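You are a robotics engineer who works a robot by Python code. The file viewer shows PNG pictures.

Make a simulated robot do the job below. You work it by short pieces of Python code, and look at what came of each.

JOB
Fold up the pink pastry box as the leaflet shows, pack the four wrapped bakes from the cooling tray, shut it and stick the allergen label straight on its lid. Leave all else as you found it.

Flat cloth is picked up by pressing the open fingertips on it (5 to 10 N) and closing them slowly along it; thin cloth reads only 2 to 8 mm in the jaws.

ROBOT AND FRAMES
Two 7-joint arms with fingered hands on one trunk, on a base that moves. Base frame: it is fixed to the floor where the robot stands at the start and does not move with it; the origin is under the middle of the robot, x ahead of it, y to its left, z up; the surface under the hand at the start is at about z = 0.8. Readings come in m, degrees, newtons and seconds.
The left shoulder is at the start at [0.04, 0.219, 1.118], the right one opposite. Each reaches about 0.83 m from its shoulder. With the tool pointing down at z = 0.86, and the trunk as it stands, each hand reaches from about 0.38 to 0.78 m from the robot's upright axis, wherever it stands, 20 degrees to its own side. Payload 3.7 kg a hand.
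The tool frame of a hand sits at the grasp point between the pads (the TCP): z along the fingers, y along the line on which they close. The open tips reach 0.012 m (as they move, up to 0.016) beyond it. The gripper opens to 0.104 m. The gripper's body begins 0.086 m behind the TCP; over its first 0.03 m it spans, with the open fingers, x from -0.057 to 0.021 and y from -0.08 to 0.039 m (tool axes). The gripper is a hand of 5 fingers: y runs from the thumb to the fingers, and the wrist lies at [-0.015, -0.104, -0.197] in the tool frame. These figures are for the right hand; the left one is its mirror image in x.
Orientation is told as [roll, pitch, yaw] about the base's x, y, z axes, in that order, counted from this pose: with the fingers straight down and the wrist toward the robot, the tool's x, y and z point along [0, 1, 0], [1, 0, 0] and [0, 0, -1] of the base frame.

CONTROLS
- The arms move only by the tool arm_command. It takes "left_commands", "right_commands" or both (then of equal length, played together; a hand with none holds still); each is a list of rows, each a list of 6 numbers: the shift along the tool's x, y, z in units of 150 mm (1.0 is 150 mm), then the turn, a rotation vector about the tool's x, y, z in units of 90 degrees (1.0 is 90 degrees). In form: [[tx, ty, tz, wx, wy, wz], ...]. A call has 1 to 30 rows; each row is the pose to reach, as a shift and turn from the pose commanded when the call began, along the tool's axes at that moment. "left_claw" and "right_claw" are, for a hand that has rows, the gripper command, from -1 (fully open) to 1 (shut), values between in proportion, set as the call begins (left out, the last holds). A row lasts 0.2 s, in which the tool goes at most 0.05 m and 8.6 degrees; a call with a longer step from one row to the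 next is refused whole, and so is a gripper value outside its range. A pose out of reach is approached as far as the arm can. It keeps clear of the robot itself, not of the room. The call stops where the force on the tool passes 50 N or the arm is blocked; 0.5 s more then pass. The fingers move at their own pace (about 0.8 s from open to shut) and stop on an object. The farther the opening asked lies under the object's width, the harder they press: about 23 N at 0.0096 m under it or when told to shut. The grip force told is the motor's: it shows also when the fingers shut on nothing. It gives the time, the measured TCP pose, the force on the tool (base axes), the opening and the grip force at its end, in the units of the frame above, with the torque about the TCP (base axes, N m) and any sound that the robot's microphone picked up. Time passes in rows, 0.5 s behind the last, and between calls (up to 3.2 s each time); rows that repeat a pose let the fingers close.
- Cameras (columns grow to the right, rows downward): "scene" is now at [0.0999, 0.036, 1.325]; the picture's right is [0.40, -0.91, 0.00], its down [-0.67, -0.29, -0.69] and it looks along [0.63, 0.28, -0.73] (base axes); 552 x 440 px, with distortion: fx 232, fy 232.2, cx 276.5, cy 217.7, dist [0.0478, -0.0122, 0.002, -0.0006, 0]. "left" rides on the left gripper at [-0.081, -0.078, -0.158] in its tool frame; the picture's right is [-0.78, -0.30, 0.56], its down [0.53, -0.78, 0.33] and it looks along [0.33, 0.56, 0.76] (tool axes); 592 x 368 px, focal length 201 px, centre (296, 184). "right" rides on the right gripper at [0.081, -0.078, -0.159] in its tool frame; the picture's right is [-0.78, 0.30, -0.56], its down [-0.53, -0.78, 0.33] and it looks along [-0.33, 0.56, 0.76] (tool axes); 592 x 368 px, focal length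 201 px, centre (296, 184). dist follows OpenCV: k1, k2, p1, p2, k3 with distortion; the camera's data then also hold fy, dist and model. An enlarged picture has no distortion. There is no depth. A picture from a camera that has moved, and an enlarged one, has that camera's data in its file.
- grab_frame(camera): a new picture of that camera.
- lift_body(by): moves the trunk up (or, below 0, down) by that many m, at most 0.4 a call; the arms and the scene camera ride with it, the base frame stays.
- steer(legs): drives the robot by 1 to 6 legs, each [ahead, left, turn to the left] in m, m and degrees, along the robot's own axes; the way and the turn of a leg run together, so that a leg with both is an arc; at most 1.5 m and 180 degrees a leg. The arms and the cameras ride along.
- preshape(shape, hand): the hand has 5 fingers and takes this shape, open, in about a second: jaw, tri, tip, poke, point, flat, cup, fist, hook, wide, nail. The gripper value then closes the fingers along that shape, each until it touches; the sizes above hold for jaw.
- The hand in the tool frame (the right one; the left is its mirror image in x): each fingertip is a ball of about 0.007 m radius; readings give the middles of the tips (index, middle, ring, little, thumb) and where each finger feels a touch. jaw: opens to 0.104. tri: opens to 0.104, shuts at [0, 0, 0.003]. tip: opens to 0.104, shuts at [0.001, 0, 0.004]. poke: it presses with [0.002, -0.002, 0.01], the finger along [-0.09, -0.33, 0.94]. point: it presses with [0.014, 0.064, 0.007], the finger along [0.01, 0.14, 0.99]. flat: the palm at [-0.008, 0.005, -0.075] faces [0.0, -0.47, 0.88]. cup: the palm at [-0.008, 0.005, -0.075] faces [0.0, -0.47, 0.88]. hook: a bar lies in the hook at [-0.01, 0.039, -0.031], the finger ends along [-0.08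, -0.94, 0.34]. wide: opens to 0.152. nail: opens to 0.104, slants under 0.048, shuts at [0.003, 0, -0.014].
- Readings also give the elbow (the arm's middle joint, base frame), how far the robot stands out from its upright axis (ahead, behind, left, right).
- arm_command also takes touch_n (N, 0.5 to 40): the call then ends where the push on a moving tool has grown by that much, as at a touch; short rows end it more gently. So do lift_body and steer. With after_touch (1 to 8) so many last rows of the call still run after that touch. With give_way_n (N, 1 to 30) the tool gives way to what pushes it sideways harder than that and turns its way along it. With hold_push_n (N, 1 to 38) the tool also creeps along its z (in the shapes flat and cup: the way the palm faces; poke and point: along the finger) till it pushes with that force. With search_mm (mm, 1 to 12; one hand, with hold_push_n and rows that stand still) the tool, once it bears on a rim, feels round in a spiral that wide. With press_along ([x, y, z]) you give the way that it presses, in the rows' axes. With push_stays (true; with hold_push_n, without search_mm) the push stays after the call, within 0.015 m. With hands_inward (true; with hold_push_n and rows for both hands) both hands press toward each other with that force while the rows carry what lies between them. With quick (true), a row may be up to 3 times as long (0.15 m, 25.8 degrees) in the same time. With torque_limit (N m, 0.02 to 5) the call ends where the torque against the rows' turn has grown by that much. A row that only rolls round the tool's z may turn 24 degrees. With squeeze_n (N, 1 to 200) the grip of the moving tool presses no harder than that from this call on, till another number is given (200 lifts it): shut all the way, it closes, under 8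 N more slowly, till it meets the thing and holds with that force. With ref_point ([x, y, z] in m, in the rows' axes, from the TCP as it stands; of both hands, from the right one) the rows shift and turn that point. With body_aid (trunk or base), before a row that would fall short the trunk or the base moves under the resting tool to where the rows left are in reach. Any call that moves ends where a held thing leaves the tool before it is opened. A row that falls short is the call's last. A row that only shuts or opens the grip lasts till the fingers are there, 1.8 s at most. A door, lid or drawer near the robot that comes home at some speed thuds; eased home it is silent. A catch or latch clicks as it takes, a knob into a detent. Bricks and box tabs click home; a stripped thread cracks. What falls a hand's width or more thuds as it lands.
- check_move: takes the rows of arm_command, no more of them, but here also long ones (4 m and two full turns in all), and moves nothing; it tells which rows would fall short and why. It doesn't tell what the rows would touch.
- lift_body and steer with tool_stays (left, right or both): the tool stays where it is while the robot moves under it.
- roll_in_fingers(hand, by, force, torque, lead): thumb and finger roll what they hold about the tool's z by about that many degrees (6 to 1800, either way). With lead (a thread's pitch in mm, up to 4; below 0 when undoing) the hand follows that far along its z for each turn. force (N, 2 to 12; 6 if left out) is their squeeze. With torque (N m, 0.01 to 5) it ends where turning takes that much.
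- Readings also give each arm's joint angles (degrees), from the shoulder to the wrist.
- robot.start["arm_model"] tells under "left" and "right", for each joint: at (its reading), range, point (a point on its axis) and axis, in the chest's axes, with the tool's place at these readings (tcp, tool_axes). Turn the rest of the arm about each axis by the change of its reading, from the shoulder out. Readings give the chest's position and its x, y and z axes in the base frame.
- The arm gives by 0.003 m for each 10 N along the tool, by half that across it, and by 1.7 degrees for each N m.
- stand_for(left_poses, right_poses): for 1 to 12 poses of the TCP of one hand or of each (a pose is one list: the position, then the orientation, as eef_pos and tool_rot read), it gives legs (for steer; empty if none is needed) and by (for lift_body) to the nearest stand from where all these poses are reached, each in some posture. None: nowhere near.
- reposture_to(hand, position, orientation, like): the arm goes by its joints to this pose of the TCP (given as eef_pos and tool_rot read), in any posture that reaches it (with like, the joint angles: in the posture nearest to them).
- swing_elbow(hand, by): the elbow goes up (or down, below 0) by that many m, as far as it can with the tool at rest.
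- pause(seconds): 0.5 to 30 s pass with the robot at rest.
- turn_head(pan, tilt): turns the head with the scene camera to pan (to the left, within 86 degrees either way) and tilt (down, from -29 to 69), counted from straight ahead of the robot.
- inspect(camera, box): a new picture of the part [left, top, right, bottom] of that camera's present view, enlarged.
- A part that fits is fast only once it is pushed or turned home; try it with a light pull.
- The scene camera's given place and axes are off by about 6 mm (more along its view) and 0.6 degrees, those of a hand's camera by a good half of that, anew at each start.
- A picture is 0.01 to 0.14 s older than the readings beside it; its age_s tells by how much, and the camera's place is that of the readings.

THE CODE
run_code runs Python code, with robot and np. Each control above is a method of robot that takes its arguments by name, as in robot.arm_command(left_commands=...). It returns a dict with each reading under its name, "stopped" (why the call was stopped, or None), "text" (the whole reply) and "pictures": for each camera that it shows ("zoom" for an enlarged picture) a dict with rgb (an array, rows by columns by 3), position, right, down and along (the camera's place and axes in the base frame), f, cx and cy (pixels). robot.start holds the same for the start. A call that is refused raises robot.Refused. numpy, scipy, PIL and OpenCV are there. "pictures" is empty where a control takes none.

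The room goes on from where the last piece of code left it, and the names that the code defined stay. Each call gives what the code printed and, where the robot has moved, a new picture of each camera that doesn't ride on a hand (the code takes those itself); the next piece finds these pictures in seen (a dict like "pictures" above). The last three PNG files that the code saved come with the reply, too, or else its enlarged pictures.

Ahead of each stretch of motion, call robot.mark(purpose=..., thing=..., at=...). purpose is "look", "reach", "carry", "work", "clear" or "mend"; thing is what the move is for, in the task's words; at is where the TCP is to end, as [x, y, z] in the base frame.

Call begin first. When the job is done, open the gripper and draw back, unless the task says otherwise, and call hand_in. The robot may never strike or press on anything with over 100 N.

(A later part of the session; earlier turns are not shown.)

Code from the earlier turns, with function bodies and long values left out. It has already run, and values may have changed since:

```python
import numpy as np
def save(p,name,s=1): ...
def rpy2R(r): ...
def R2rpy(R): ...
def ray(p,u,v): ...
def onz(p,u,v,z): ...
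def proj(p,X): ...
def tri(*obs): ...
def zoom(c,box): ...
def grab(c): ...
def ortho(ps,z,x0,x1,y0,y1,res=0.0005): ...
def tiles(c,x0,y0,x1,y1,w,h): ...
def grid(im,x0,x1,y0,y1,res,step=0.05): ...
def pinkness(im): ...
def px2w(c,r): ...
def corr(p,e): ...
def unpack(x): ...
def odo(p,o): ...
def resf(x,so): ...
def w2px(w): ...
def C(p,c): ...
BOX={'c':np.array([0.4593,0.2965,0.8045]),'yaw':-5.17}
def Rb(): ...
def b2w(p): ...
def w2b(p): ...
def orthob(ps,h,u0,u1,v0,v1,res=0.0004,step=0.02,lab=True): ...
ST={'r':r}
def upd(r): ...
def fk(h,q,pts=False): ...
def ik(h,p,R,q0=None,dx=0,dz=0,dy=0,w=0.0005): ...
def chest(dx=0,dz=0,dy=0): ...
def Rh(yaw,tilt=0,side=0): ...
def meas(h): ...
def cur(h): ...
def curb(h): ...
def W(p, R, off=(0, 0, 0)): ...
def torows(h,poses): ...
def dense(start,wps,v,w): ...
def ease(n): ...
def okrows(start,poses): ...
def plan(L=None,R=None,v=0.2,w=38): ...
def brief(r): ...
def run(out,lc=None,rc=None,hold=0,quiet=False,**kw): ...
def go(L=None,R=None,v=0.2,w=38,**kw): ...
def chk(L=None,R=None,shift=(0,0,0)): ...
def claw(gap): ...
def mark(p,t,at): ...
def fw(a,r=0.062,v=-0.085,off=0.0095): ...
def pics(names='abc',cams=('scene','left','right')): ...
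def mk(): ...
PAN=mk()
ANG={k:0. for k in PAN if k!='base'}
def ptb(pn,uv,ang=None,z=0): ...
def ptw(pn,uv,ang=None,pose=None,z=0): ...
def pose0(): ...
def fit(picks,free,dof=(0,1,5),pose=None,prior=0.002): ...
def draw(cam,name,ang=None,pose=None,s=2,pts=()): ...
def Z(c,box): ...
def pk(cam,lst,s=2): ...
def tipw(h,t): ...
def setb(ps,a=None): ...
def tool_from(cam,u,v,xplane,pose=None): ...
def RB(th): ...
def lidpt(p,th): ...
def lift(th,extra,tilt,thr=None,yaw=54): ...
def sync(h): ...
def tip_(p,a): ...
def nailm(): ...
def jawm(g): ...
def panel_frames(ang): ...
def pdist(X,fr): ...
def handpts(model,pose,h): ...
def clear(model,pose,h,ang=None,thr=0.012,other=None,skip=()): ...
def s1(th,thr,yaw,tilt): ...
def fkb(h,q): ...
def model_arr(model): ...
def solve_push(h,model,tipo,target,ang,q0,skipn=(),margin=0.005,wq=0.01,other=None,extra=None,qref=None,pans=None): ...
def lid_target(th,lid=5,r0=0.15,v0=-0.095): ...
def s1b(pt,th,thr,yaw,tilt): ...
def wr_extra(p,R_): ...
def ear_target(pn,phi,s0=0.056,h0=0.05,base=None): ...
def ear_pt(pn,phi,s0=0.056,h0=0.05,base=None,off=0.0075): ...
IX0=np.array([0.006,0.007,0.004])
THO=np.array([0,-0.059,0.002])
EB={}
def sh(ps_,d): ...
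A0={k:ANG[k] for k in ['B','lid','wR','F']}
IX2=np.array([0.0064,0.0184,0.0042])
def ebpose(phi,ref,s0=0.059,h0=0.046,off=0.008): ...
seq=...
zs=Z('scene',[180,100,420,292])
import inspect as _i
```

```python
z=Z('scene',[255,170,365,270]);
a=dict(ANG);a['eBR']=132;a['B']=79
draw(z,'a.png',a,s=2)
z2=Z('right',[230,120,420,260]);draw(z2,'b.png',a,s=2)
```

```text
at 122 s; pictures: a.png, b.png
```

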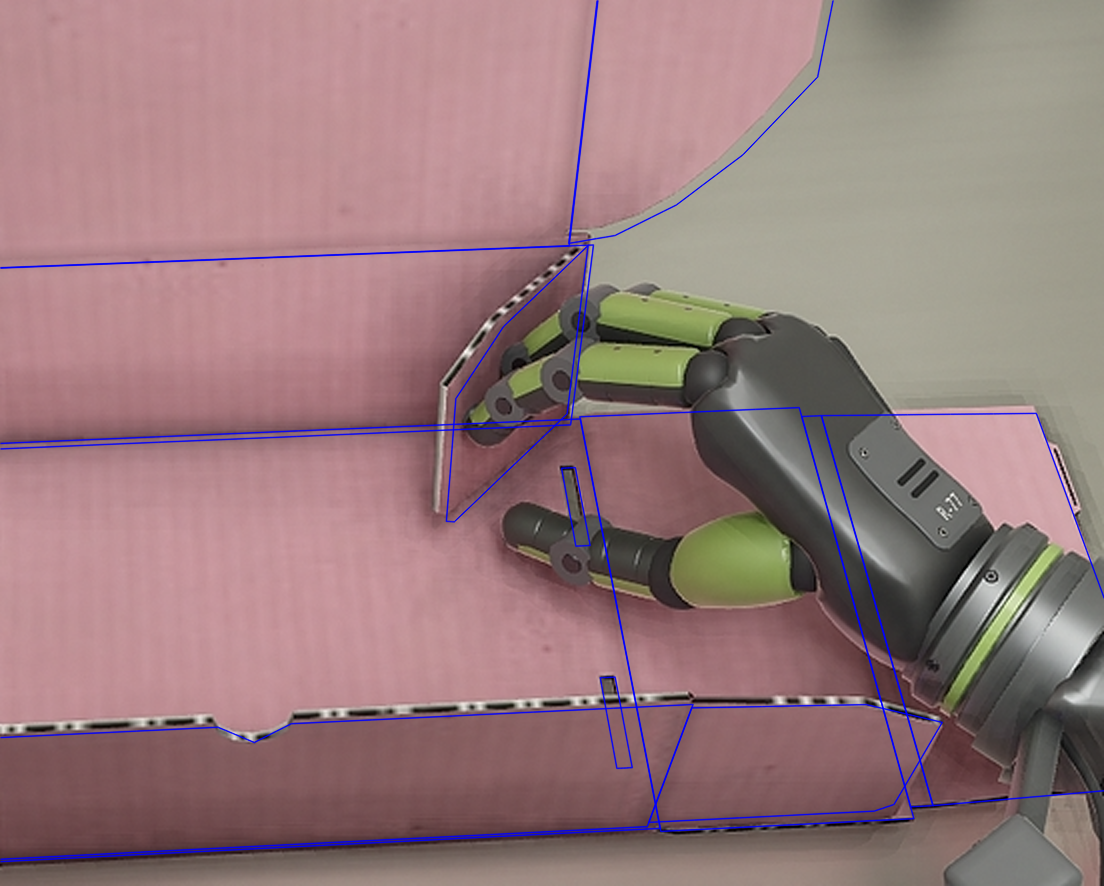

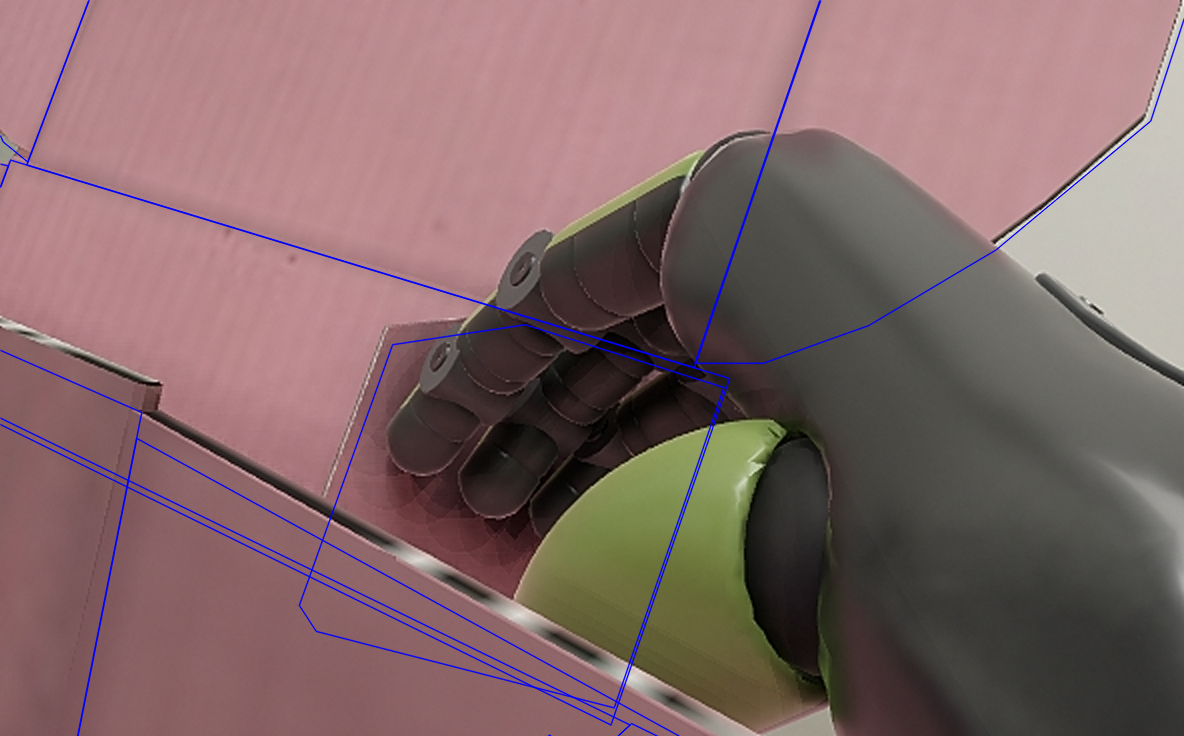

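```python
sync('right')
ANG['eBR']=88.
SD=dict(seq)
ret=[SD[120],SD[100],sh(SD[82],(0,-0.012,0.006))]
print(THO)
Rf=Rh(62,30)
fe={phi:W(ear_pt('eFR',phi,0.058,0.048),Rf,THO) for phi in [-15,0,20,45,70,95,120,140]}
for k,p in fe.items(): print(k,w2b(p[0]).round(3),clear(jawm(0.104),p,'right',{'eFR':max(k,0)}),ik('right',*p)[0].round())
def path_clear(h,start,wp,model,ang=None,n=24,thr=0.008,other=None,skip=()):
    T,f=dense(start,wp,0.2,38)
    for s in np.linspace(0,1,n):
        p=f(s);m=model(s) if callable(model) else model
        c=clear(m,p,h,ang,thr,other,skip)
        if c: print(' %.2f'%s,w2b(p[0]).round(3),c)
path_clear('right',cur('right'),ret,jawm(0.021),skip=('eBR',))
mid1=sh(SD[82],(-0.0,-0.04,0.06))
mid2=sh(fe[-15],(-0.005,-0.012,0.055))
print(w2b(mid1[0]),w2b(mid2[0]))
path_clear('right',ret[-1],[mid1,mid2,fe[-15]],lambda s:jawm(min(0.104,0.021+s*0.25)),thr=0.012)
```

```text
[ 0.    -0.059  0.002]
-15 [-0.081 -0.13   0.077] {} [ -1.  42.  -9. 119.  88. -53. -48.]
0 [-0.066 -0.134  0.077] {'thD/eFR': -1, 'thP/eFR': 3} [  2.  41. -11. 116.  89. -54. -49.]
20 [-0.046 -0.134  0.078] {'thD/eFR': -1, 'thP/eFR': 6} [  6.  40. -13. 113.  89. -55. -50.]
45 [-0.022 -0.124  0.079] {'thD/eFR': -1, 'thP/eFR': 8} [ 12.  37. -16. 109.  87. -56. -49.]
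70 [-0.006 -0.105  0.079] {'thD/eFR': -1, 'thP/eFR': 8} [ 15.  34. -18. 106.  84. -56. -47.]
95 [ 0.002 -0.08   0.08 ] {'thD/eFR': -1, 'thP/eFR': 7} [ 17.  30. -20. 106.  79. -57. -44.]
120 [-0.002 -0.055  0.079] {'thD/eFR': -1, 'thP/eFR': 4} [ 17.  26. -21. 107.  74. -57. -41.]
140 [-0.013 -0.038  0.079] {'thD/eFR': -1, 'thP/eFR': 1} [ 15.  24. -21. 110.  69. -58. -39.]
 0.00 [ 0.031 -0.094  0.036] {'cuff/eFR': 5}
[ 0.0306 -0.1948  0.1013] [-0.0857 -0.142   0.132 ]
 0.09 [ 0.031 -0.181  0.071] {'liD/wR': 11, 'liP/wR': 11}
 0.13 [ 0.031 -0.187  0.082] {'liD/wR': 7, 'liP/wR': 7}
 0.17 [ 0.031 -0.192  0.091] {'riD/wR': 12, 'liD/wR': 4, 'liP/wR': 8}
 0.22 [ 0.031 -0.194  0.098] {'riD/wR': 11, 'liD/wR': 0, 'liP/wR': 8}
 0.26 [ 0.03  -0.195  0.103] {'riD/wR': 11, 'liD/wR': -4, 'liP/wR': 6}
 0.30 [ 0.026 -0.193  0.107] {'liD/wR': 0, 'liP/wR': 5}
 0.35 [ 0.019 -0.191  0.111] {'liD/wR': 8, 'liP/wR': 10}
at 122 s; pictures: scene
```

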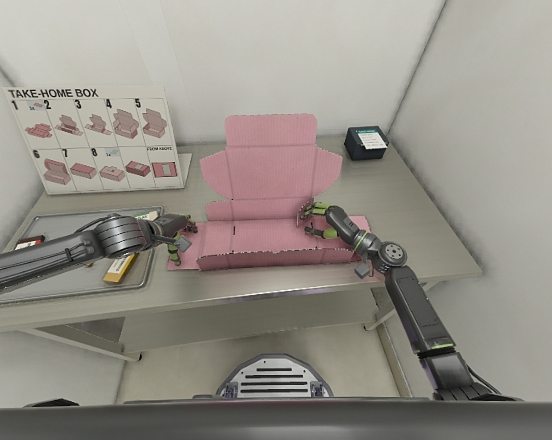

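```python
mid1=(b2w([-0.008,-0.185,0.105]),Rb()@Rh(64,37))
mid2=sh(fe[-15],(-0.003,-0.015,0.055))
path_clear('right',ret[-1],[mid1,mid2,fe[-15]],lambda s:jawm(min(0.104,0.021+s*0.25)),thr=0.010)
mark('clear','right back ear of the box',ret[-1][0])
r=go(R=ret,v=0.12)
P=pics()
draw(P['s'],'a.png')
```

```text
t=124.3 stopped=None
 l p=[-0.0046  0.2461  0.0099] rpy=[  0.   -1.  -13.3] F=[ 1.4  3.  33.3] gap=0.0848 gf=0.2 q=[ 48  65 -76 119  31 -53  59]
 r p=[ 0.0292 -0.1653  0.0483] rpy=[ 12.7 -44.   70. ] F=[ 0.2  0.6 -0.3] gap=0.0202 gf=0.0 q=[ 30  28 -15  62 113 -84 -82]
 # left_still pressing with: 32
 # left_touch: [[-0.0089, 0.0535, 0.0111], [0.0093, 0.0516, 0.0105], -, -, [-0.002, -0.0597, 0.0089]]
 # right joints allow a turn about the tool's z of: [240.0, -90.0]
at 124 s; pictures: scene, b.png, c.png, a.png
```

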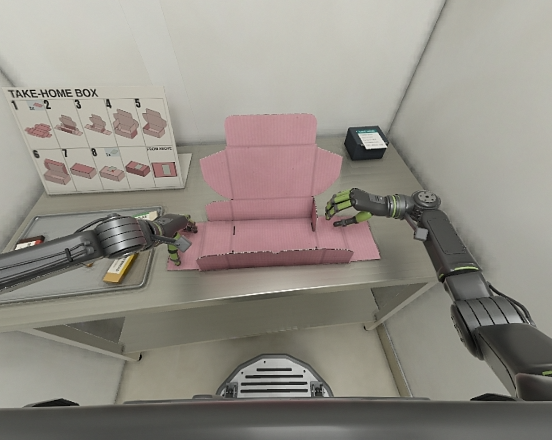

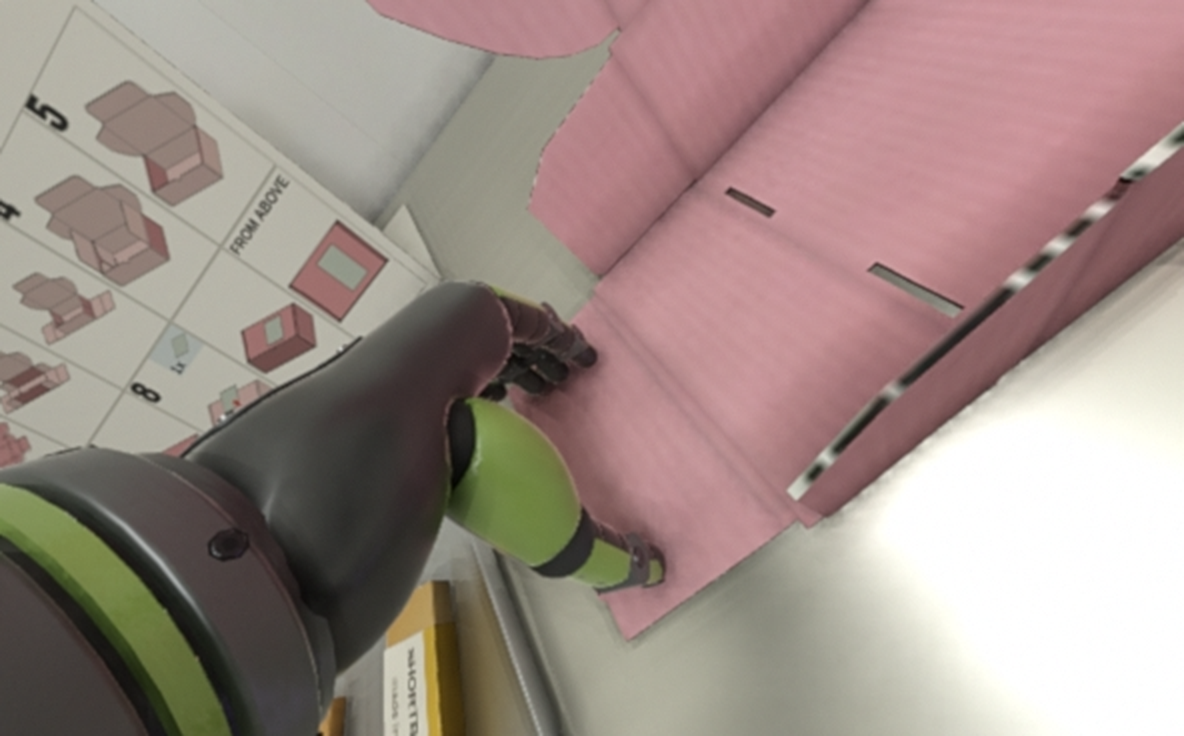

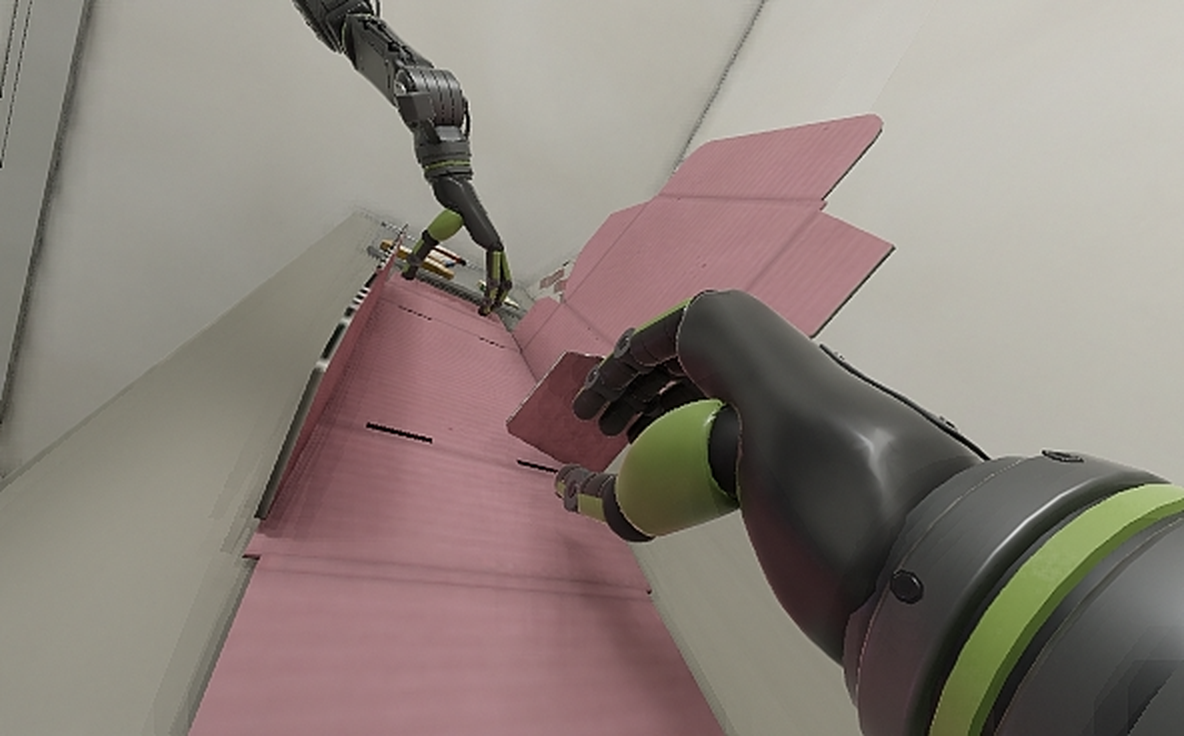

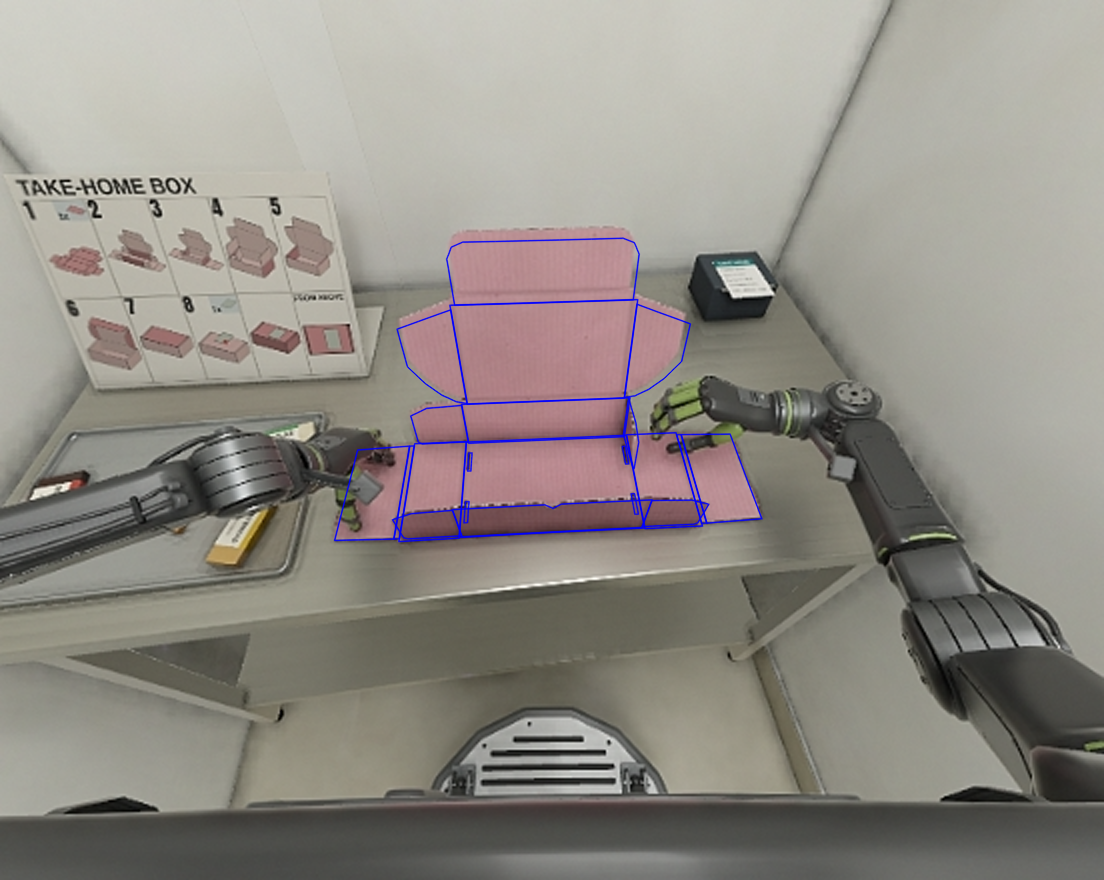

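```python
ANG['B']=78.5;ANG['eBR']=90.;A0['B']=78.5
mark('reach','right front ear of the box',fe[-15][0])
r=go(R=[mid1,mid2,fe[-15]],rc=-1,v=0.16)
P=pics()
draw(P['r'],'c.png')
```

```text
t=127.0 stopped=None
 l p=[-0.0048  0.2459  0.0099] rpy=[  0.   -1.  -13.3] F=[ 1.2  3.  31.9] gap=0.0848 gf=0.7 q=[ 48  65 -76 119  31 -53  58]
 r p=[-0.0826 -0.1312  0.0767] rpy=[  0.2 -30.2  61.6] F=[ 0.2 -0.  -0.4] gap=0.0952 gf=0.2 q=[ -2  44 -11 120  90 -50 -49]
 # left_still pressing with: 32
 # left_touch: [[-0.0082, 0.0523, 0.0109], [0.0088, 0.052, 0.0115], -, -, [-0.0032, -0.0599, 0.0089]]
 # right joints allow a turn about the tool's z of: [120.0, -180.0]
at 128 s; pictures: scene, a.png, b.png, c.png
```

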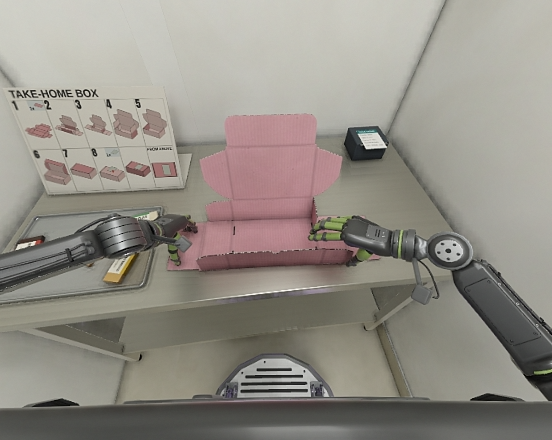

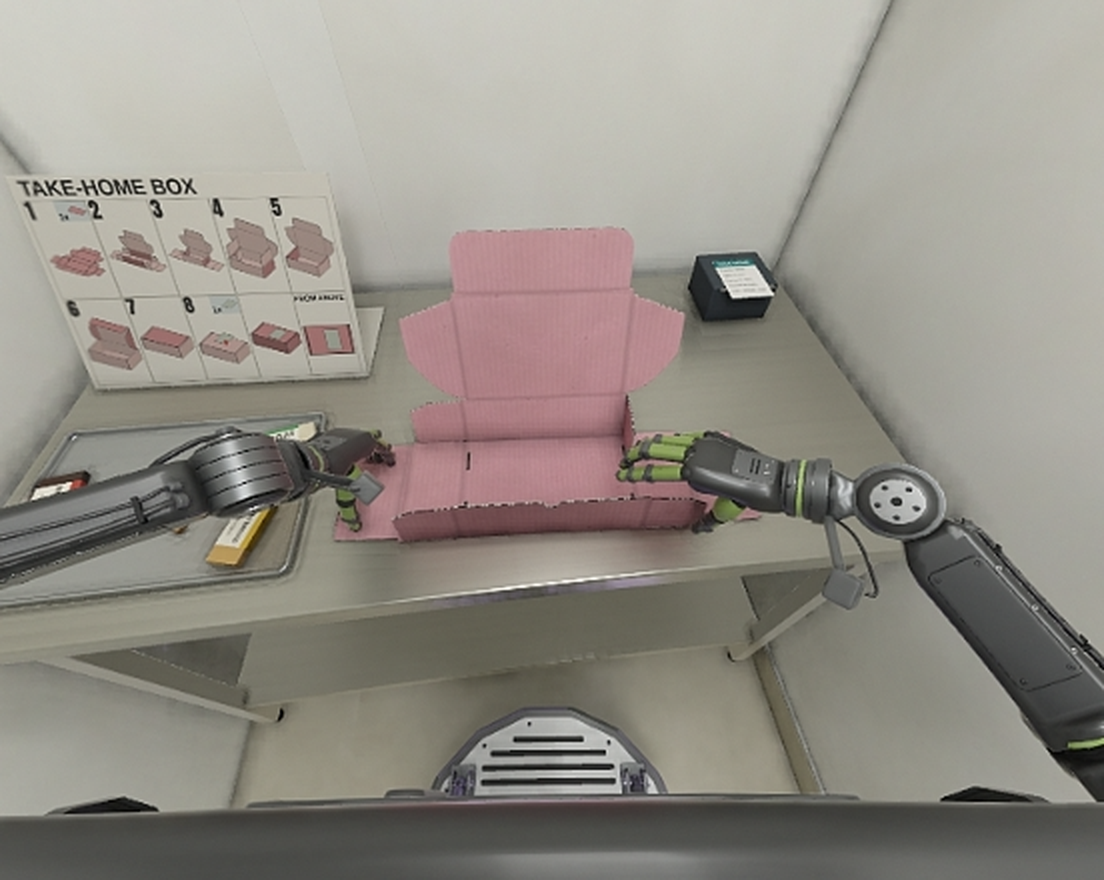

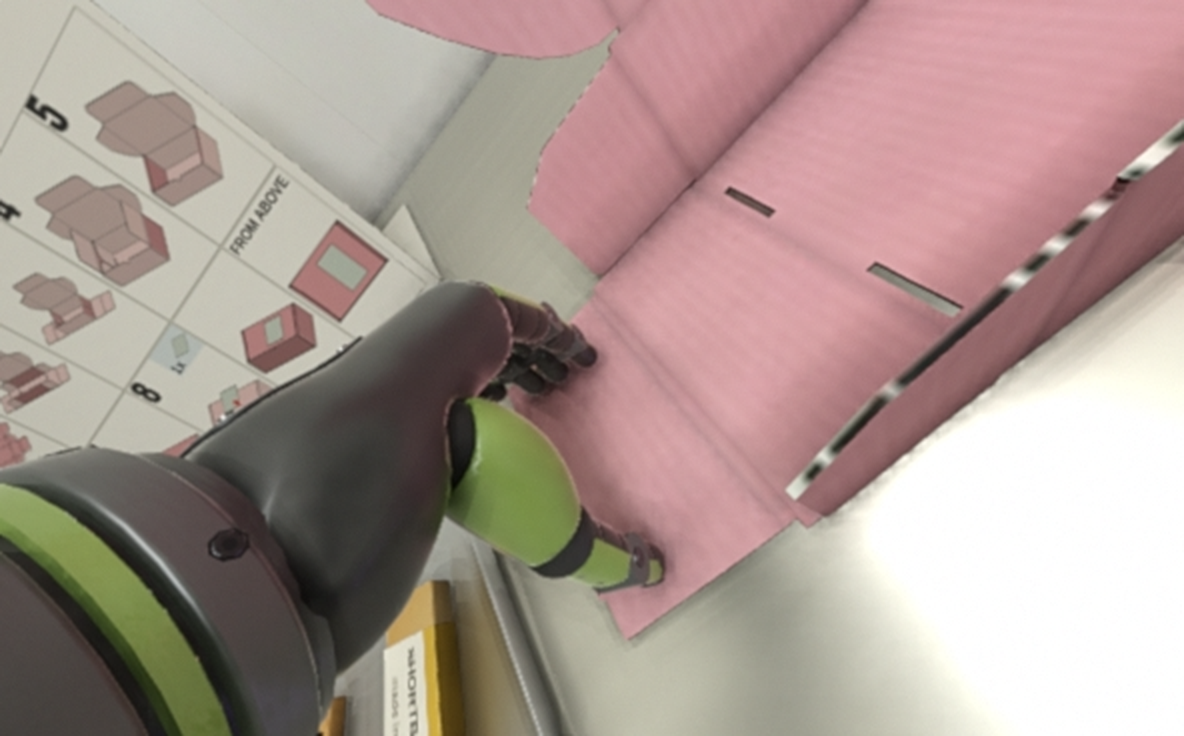

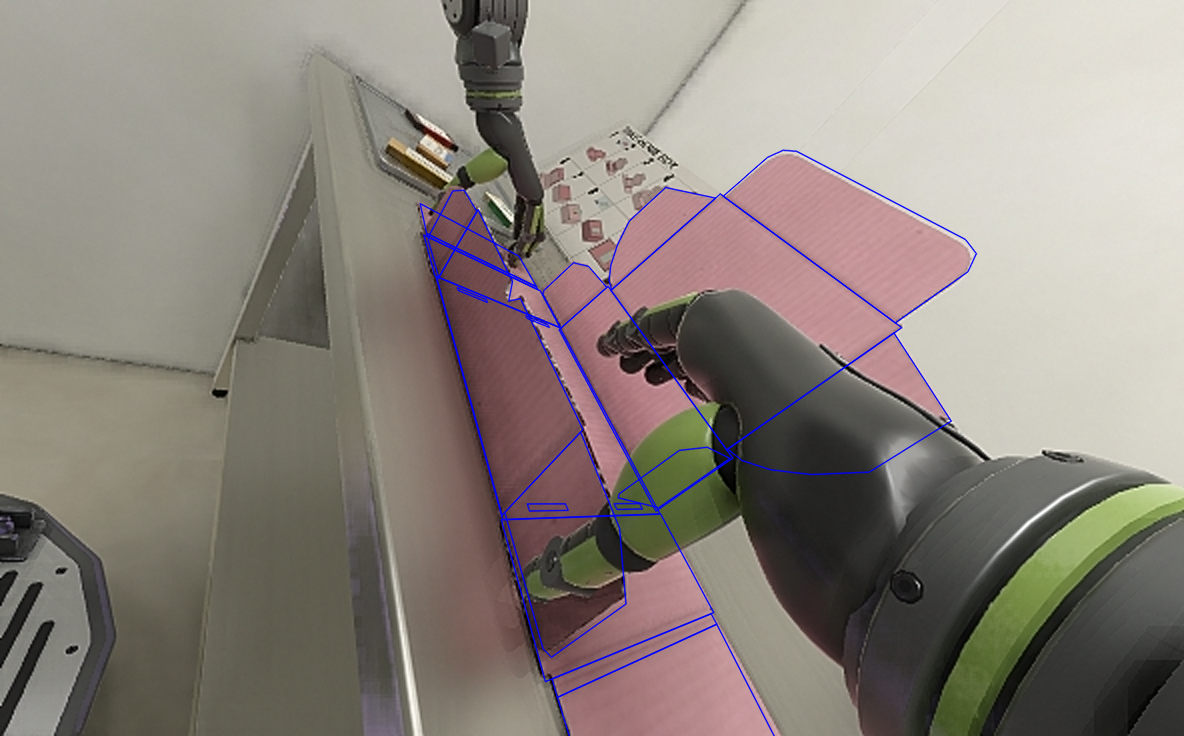

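```python
print(ST['r']['right_fingertips'])
fe[136]=W(ear_pt('eFR',137,0.058,0.048),Rf,THO)
mark('work','right front ear of the box',fe[136][0])
r=go(R=[fe[k] for k in (0,20,45,70,95,120,136)],v=0.08)
P=pics()
z=Z('scene',[265,195,375,285]);draw(z,'a.png',{**ANG,'eFR':137})
draw(P['l'],'b.png',{**ANG,'eFR':137})
draw(P['r'],'c.png',{**ANG,'eFR':137})
```

```text
[[0.0065, 0.0578, 0.0031], [-0.0107, 0.0597, 0.0045], [-0.0264, 0.0586, 0.0001], [-0.0416, 0.0544, -0.0168], [0.0005, -0.061, 0.0015]]
t=131.6 stopped=None
 l p=[-0.0047  0.2459  0.0098] rpy=[  0.   -1.  -13.3] F=[ 1.3  1.9 31.9] gap=0.0848 gf=0.6 q=[ 48  65 -76 119  31 -53  59]
 r p=[-0.0106 -0.0408  0.0785] rpy=[  0.1 -30.3  61.7] F=[ 0.3 -0.9  1.1] gap=0.0943 gf=0.1 q=[ 18  30 -27 110  73 -51 -37]
 # left_still pressing with: 32
 # left_touch: [[-0.008, 0.0529, 0.0106], [0.0089, 0.0519, 0.0103], -, -, [-0.0033, -0.061, 0.0087]]
 # right_touch: [-, -, -, -, [0.0088, -0.0533, 0.0036]]
 # right joints allow a turn about the tool's z of: [80.0, -180.0]
at 133 s; pictures: scene, a.png, b.png, c.png
```

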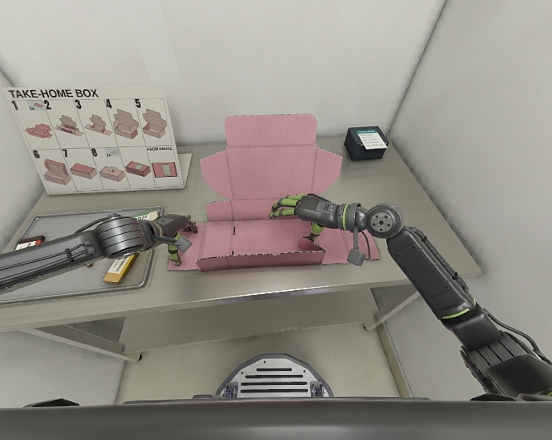

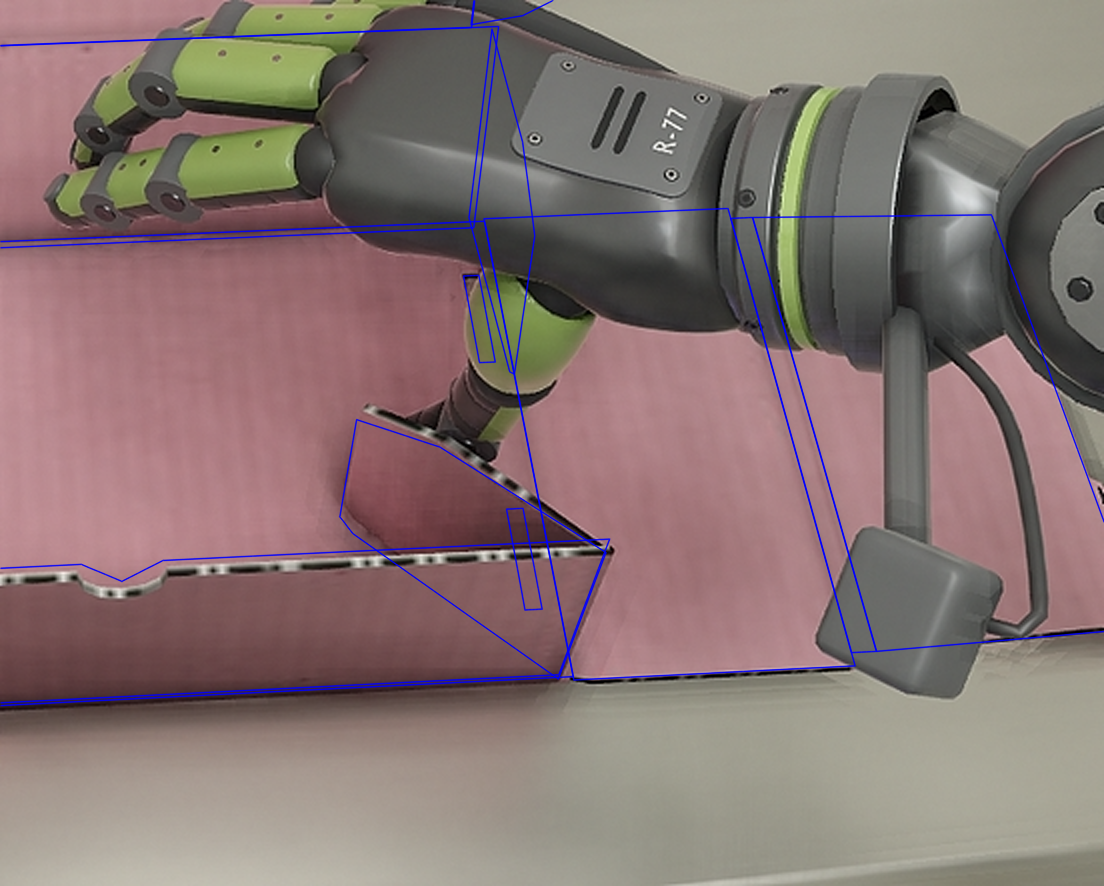

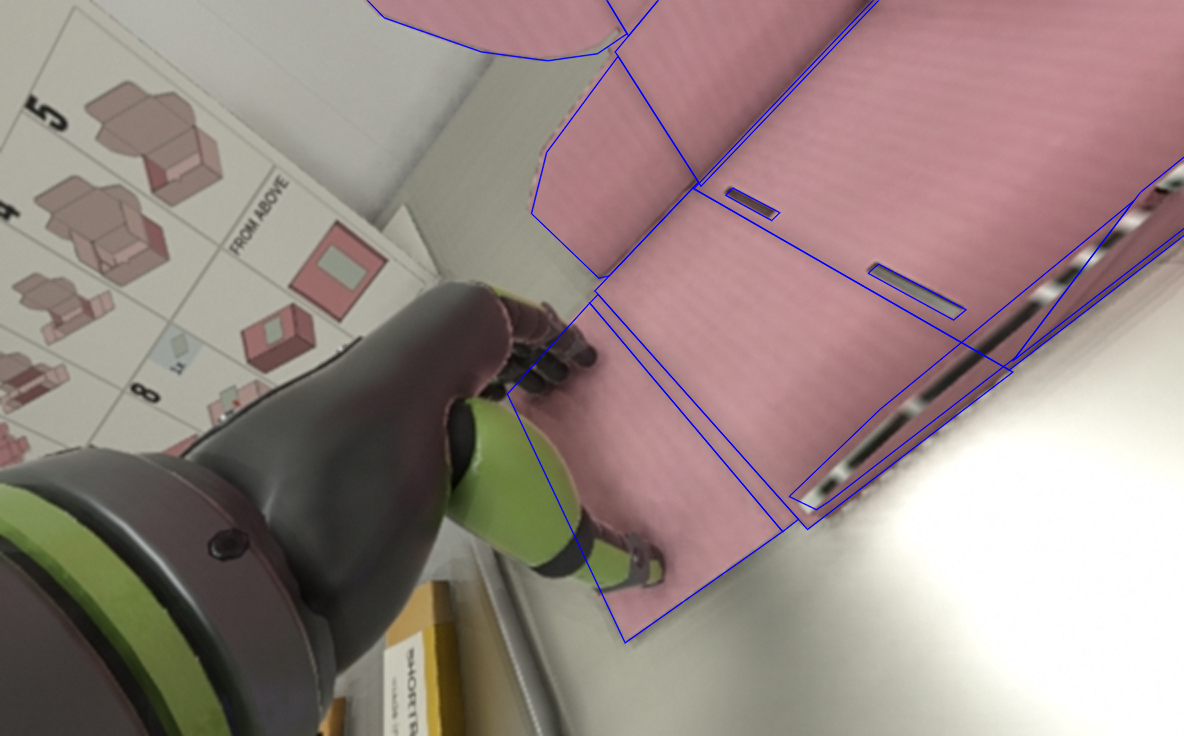

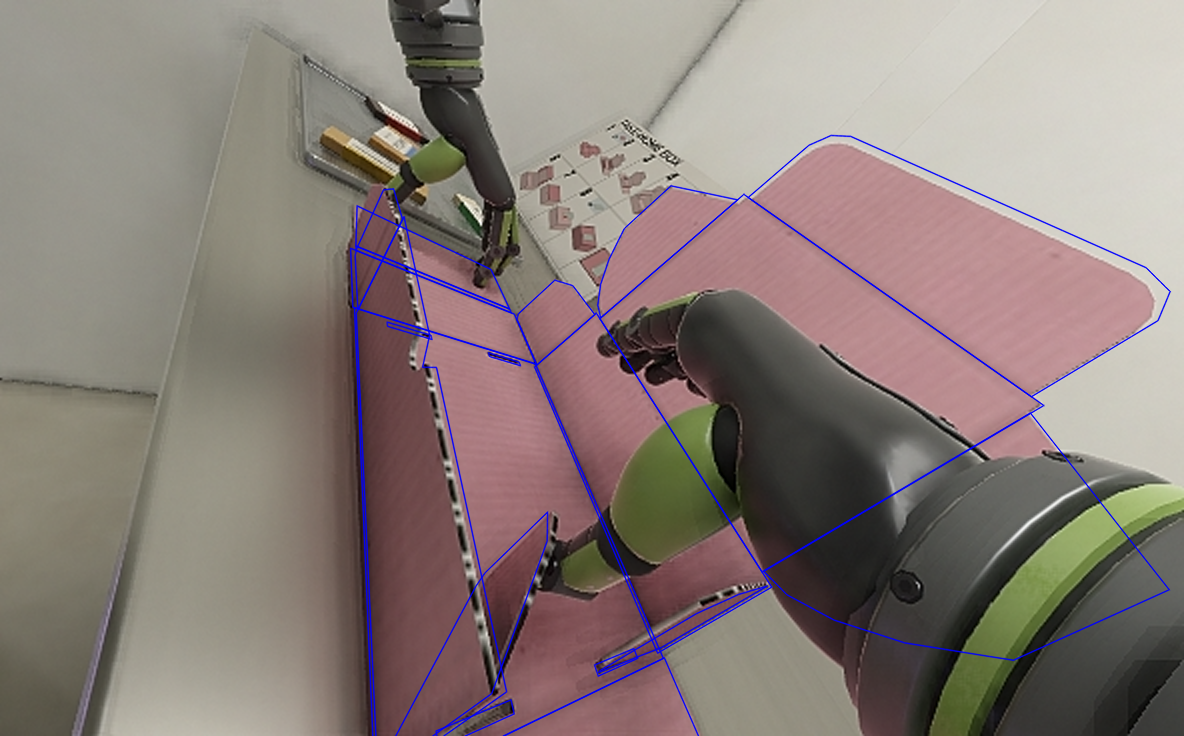

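```python
print(IX0,IX2)
for k,v in EB.items(): print(k,np.round(v[0]),w2b(v[1][0]).round(3),R2rpy(Rb().T@v[1][1]).round(1))
def mir(pose):
    p,R_=w2b(pose[0]),Rb().T@pose[1]
    M=np.diag([1,-1,1.]);return b2w(M@p),Rb()@M@R_@np.diag([-1,1,1.])
ANG['eFR']=90.;ANG['F']=87.;A0['F']=87.;A0['wL']=0
for yaw,v in [(20,-0.07),(30,-0.065),(35,-0.07)]:
    Hd=W([0.0,v,0.011],Rh(yaw))
    print(yaw,v,ik('right',*Hd)[:3],clear(jawm(0.08),Hd,'right',skip=('base','table')))
    O=handpts(jawm(0.08),Hd,'right')
    print('  L fe',clear(jawm(0.104),mir(fe[136]),'left',{'eFL':136},other=O))
    print('  L be',clear(jawm(0.021),mir(SD[140]),'left',{'eBL':136},other=O))
```

```text
[0.006 0.007 0.004] [0.0064 0.0184 0.0042]
60 [ 27.  28. -12.  67. 109. -83. -79.] [ 0.025 -0.169  0.046] [ 10.2 -41.8  70. ]
80 [ 26.  26. -12.  67. 110. -83. -79.] [ 0.016 -0.15   0.046] [ 12.8 -43.8  70.2]
100 [ 23.  23. -10.  66. 114. -81. -75.] [ 0.012 -0.129  0.045] [ 26.4 -48.4  57.2]
120 [ 12.  20.  -6.  81. 110. -64. -68.] [ 0.015 -0.109  0.044] [ 30.6 -48.4  39.8]
137 [  1.  14.  -4.  94. 101. -45. -63.] [ 0.021 -0.093  0.043] [ 33.6 -48.7  19.9]
40 [ 28.  28. -11.  65. 108. -81. -80.] [ 0.04  -0.184  0.045] [  9.  -40.8  67.4]
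20 [ 35.  29. -15.  60. 103. -84. -85.] [ 0.06  -0.192  0.045] [  1.  -34.7  76.5]
0 [ 52.  24. -25.  41.  95. -94. -95.] [ 0.084 -0.193  0.045] [ -0.6 -24.9  90.1]
20 -0.07 (array([ 22.051 ,  18.3416, -36.303 , 109.9575,  17.3752, -80.4503,  19.7321]), np.float64(4.583402127849895e-06), np.float64(0.003535367338859467)) {'handL/eBR': 8}
  L fe {'thD/eFL': -1, 'thP/eFL': 2, 'ixD/other': 24}
  L be {'cuff/eFL': 6, 'ixD/eBL': -1, 'miD/eBL': -2, 'riD/eBL': 0, 'liD/eBL': 11}
30 -0.065 (array([ 21.9982,  17.8022, -33.59  , 108.2831,  24.316 , -78.6756,   7.5814]), np.float64(2.3538039693192198e-05), np.float64(0.0036249304444543285)) {'liD/B': 9, 'liP/B': 9}
  L fe {'thD/eFL': -1, 'thP/eFL': 2, 'ixD/other': 16, 'miD/other': 22}
  L be {'cuff/eFL': 6, 'ixD/eBL': -1, 'miD/eBL': -2, 'riD/eBL': 0, 'liD/eBL': 11}
35 -0.07 (array([ 22.4281,  19.0687, -32.5195, 107.4408,  29.2247, -77.7041,   1.7215]), np.float64(1.0071743210005948e-06), np.float64(0.0028526252617749044)) {'liD/B': 9, 'liP/B': 9}
  L fe {'thD/eFL': -1, 'thP/eFL': 2, 'ixD/other': 18, 'miD/other': 26}
  L be {'cuff/eFL': 6, 'ixD/eBL': -1, 'miD/eBL': -2, 'riD/eBL': 0, 'liD/eBL': 11}
at 133 s; pictures: none, as the robot has not moved
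```

```python
sync('right')
Hd=W([-0.003,-0.07,0.016],Rh(20))
w1=W(ear_pt('eFR',108,0.062,0.070),Rh(58,27),THO)
w2=W(ear_pt('eFR',100,0.062,0.092),Rh(50,20),THO)
w3=W([-0.004,-0.058,0.085],Rh(30,6))
wp=[w1,w2,w3,Hd]
for p in wp: print(w2b(p[0]).round(3))
path_clear('right',cur('right'),wp,lambda s:jawm(0.09),thr=0.012,n=30,skip=('table',))
chk(R=wp)
```

```text
[ 0.006 -0.066  0.1  ]
[ 0.014 -0.077  0.116]
[-0.004 -0.058  0.085]
[-0.003 -0.07   0.016]
 0.07 [ 0.    -0.057  0.092] {'thD/eFR': 10, 'thP/eFR': 9}
 0.10 [ 0.004 -0.063  0.097] {'thD/eFR': 9, 'thP/eFR': 11}
 0.14 [ 0.007 -0.067  0.101] {'thD/eFR': 8}
 0.17 [ 0.009 -0.07   0.105] {'thD/eFR': 8}
 0.21 [ 0.011 -0.072  0.109] {'thD/eFR': 10}
 1.00 [-0.003 -0.07   0.016] {'thD/base': 5, 'ixD/base': 4, 'miD/base': 4, 'riD/base': 8}
every row is in reach
right fingertips at the last pose, as now bent (base frame): [[0.517, 0.288, 0.816], [0.527, 0.274, 0.815], [0.535, 0.26, 0.819], [0.54, 0.245, 0.837], [0.421, 0.227, 0.818]]
at 136 s; pictures: scene
```

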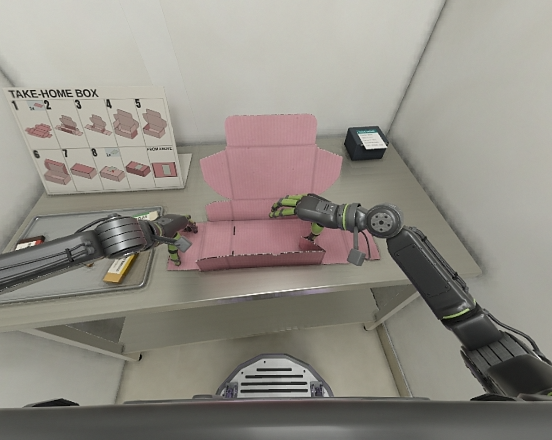

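```python
Hd=W([-0.001,-0.068,0.015],Rh(18))
print(clear(jawm(0.104),Hd,'right',skip=('base','table'),thr=0.015))
w2=W(ear_pt('eFR',100,0.060,0.088),Rh(48,19),THO)
w3=W([0.0,-0.062,0.08],Rh(27,5))
mark('reach','floor of the box (hold it down)',Hd[0])
r=go(R=[w1,w2,w3,Hd],v=0.15)
if not r['stopped']:
    mark('work','floor of the box (hold it down)',Hd[0])
    r=run({'right':[cur('right')]*5},hold_push_n=24,push_stays=True)
P=pics()
z=Z('scene',[175,165,385,285]);draw(z,'a.png')
```

```text
{'thD/F': 13, 'thP/F': 14, 'miD/B': 13, 'miP/B': 14, 'riD/B': 9, 'riP/B': 9, 'liD/B': 6, 'liP/B': 6, 'handL/eBR': 12, 'liP/eBR': 15}
t=138.7 stopped=None
 l p=[-0.0047  0.2459  0.0098] rpy=[ -0.2  -1.  -13.4] F=[ 1.4  1.6 32.3] gap=0.0848 gf=0.4 q=[ 48  65 -76 119  31 -53  58]
 r p=[-0.001  -0.0686  0.0154] rpy=[-0.2  0.1 18.2] F=[-0.5  0.5 -0.3] gap=0.0959 gf=0.1 q=[ 23  19 -38 111  17 -82  24]
 # left_still pressing with: 32
 # left_touch: [[-0.0079, 0.0524, 0.0109], [0.0087, 0.0518, 0.0116], -, -, [-0.003, -0.0602, 0.009]]
 # right joints allow a turn about the tool's z of: [70.0, -210.0]
t=140.2 stopped=None
 l p=[-0.0068  0.2464  0.0105] rpy=[ -0.1  -0.9 -13.3] F=[ 4.3  1.2 30.6] gap=0.0851 gf=0.5 q=[ 48  65 -76 118  31 -53  58]
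 r p=[ 0.0013 -0.0673  0.0088] rpy=[-0.4 -2.2 18.2] F=[-4.9 -1.9 24.9] gap=0.0997 gf=0.1 q=[ 22  20 -38 111  15 -78  24]
 # left_mean force: [2.83, 2.05, 30.97]
 # left_still pressing with: 32
 # left_touch: [[-0.0057, 0.051, 0.0115], [0.0096, 0.0527, 0.0115], -, -, [-0.0021, -0.0588, 0.0093]]
 # right_mean force: [-2.56, -1.4, 14.14]
 # right_still pressing with: 24
 # right_touch: [-, [-0.0081, 0.0589, 0.0113], -, -, [0.0, -0.0607, 0.0067]]
 # right joints allow a turn about the tool's z of: [70.0, -200.0]
at 140 s; pictures: scene, b.png, c.png, a.png
```

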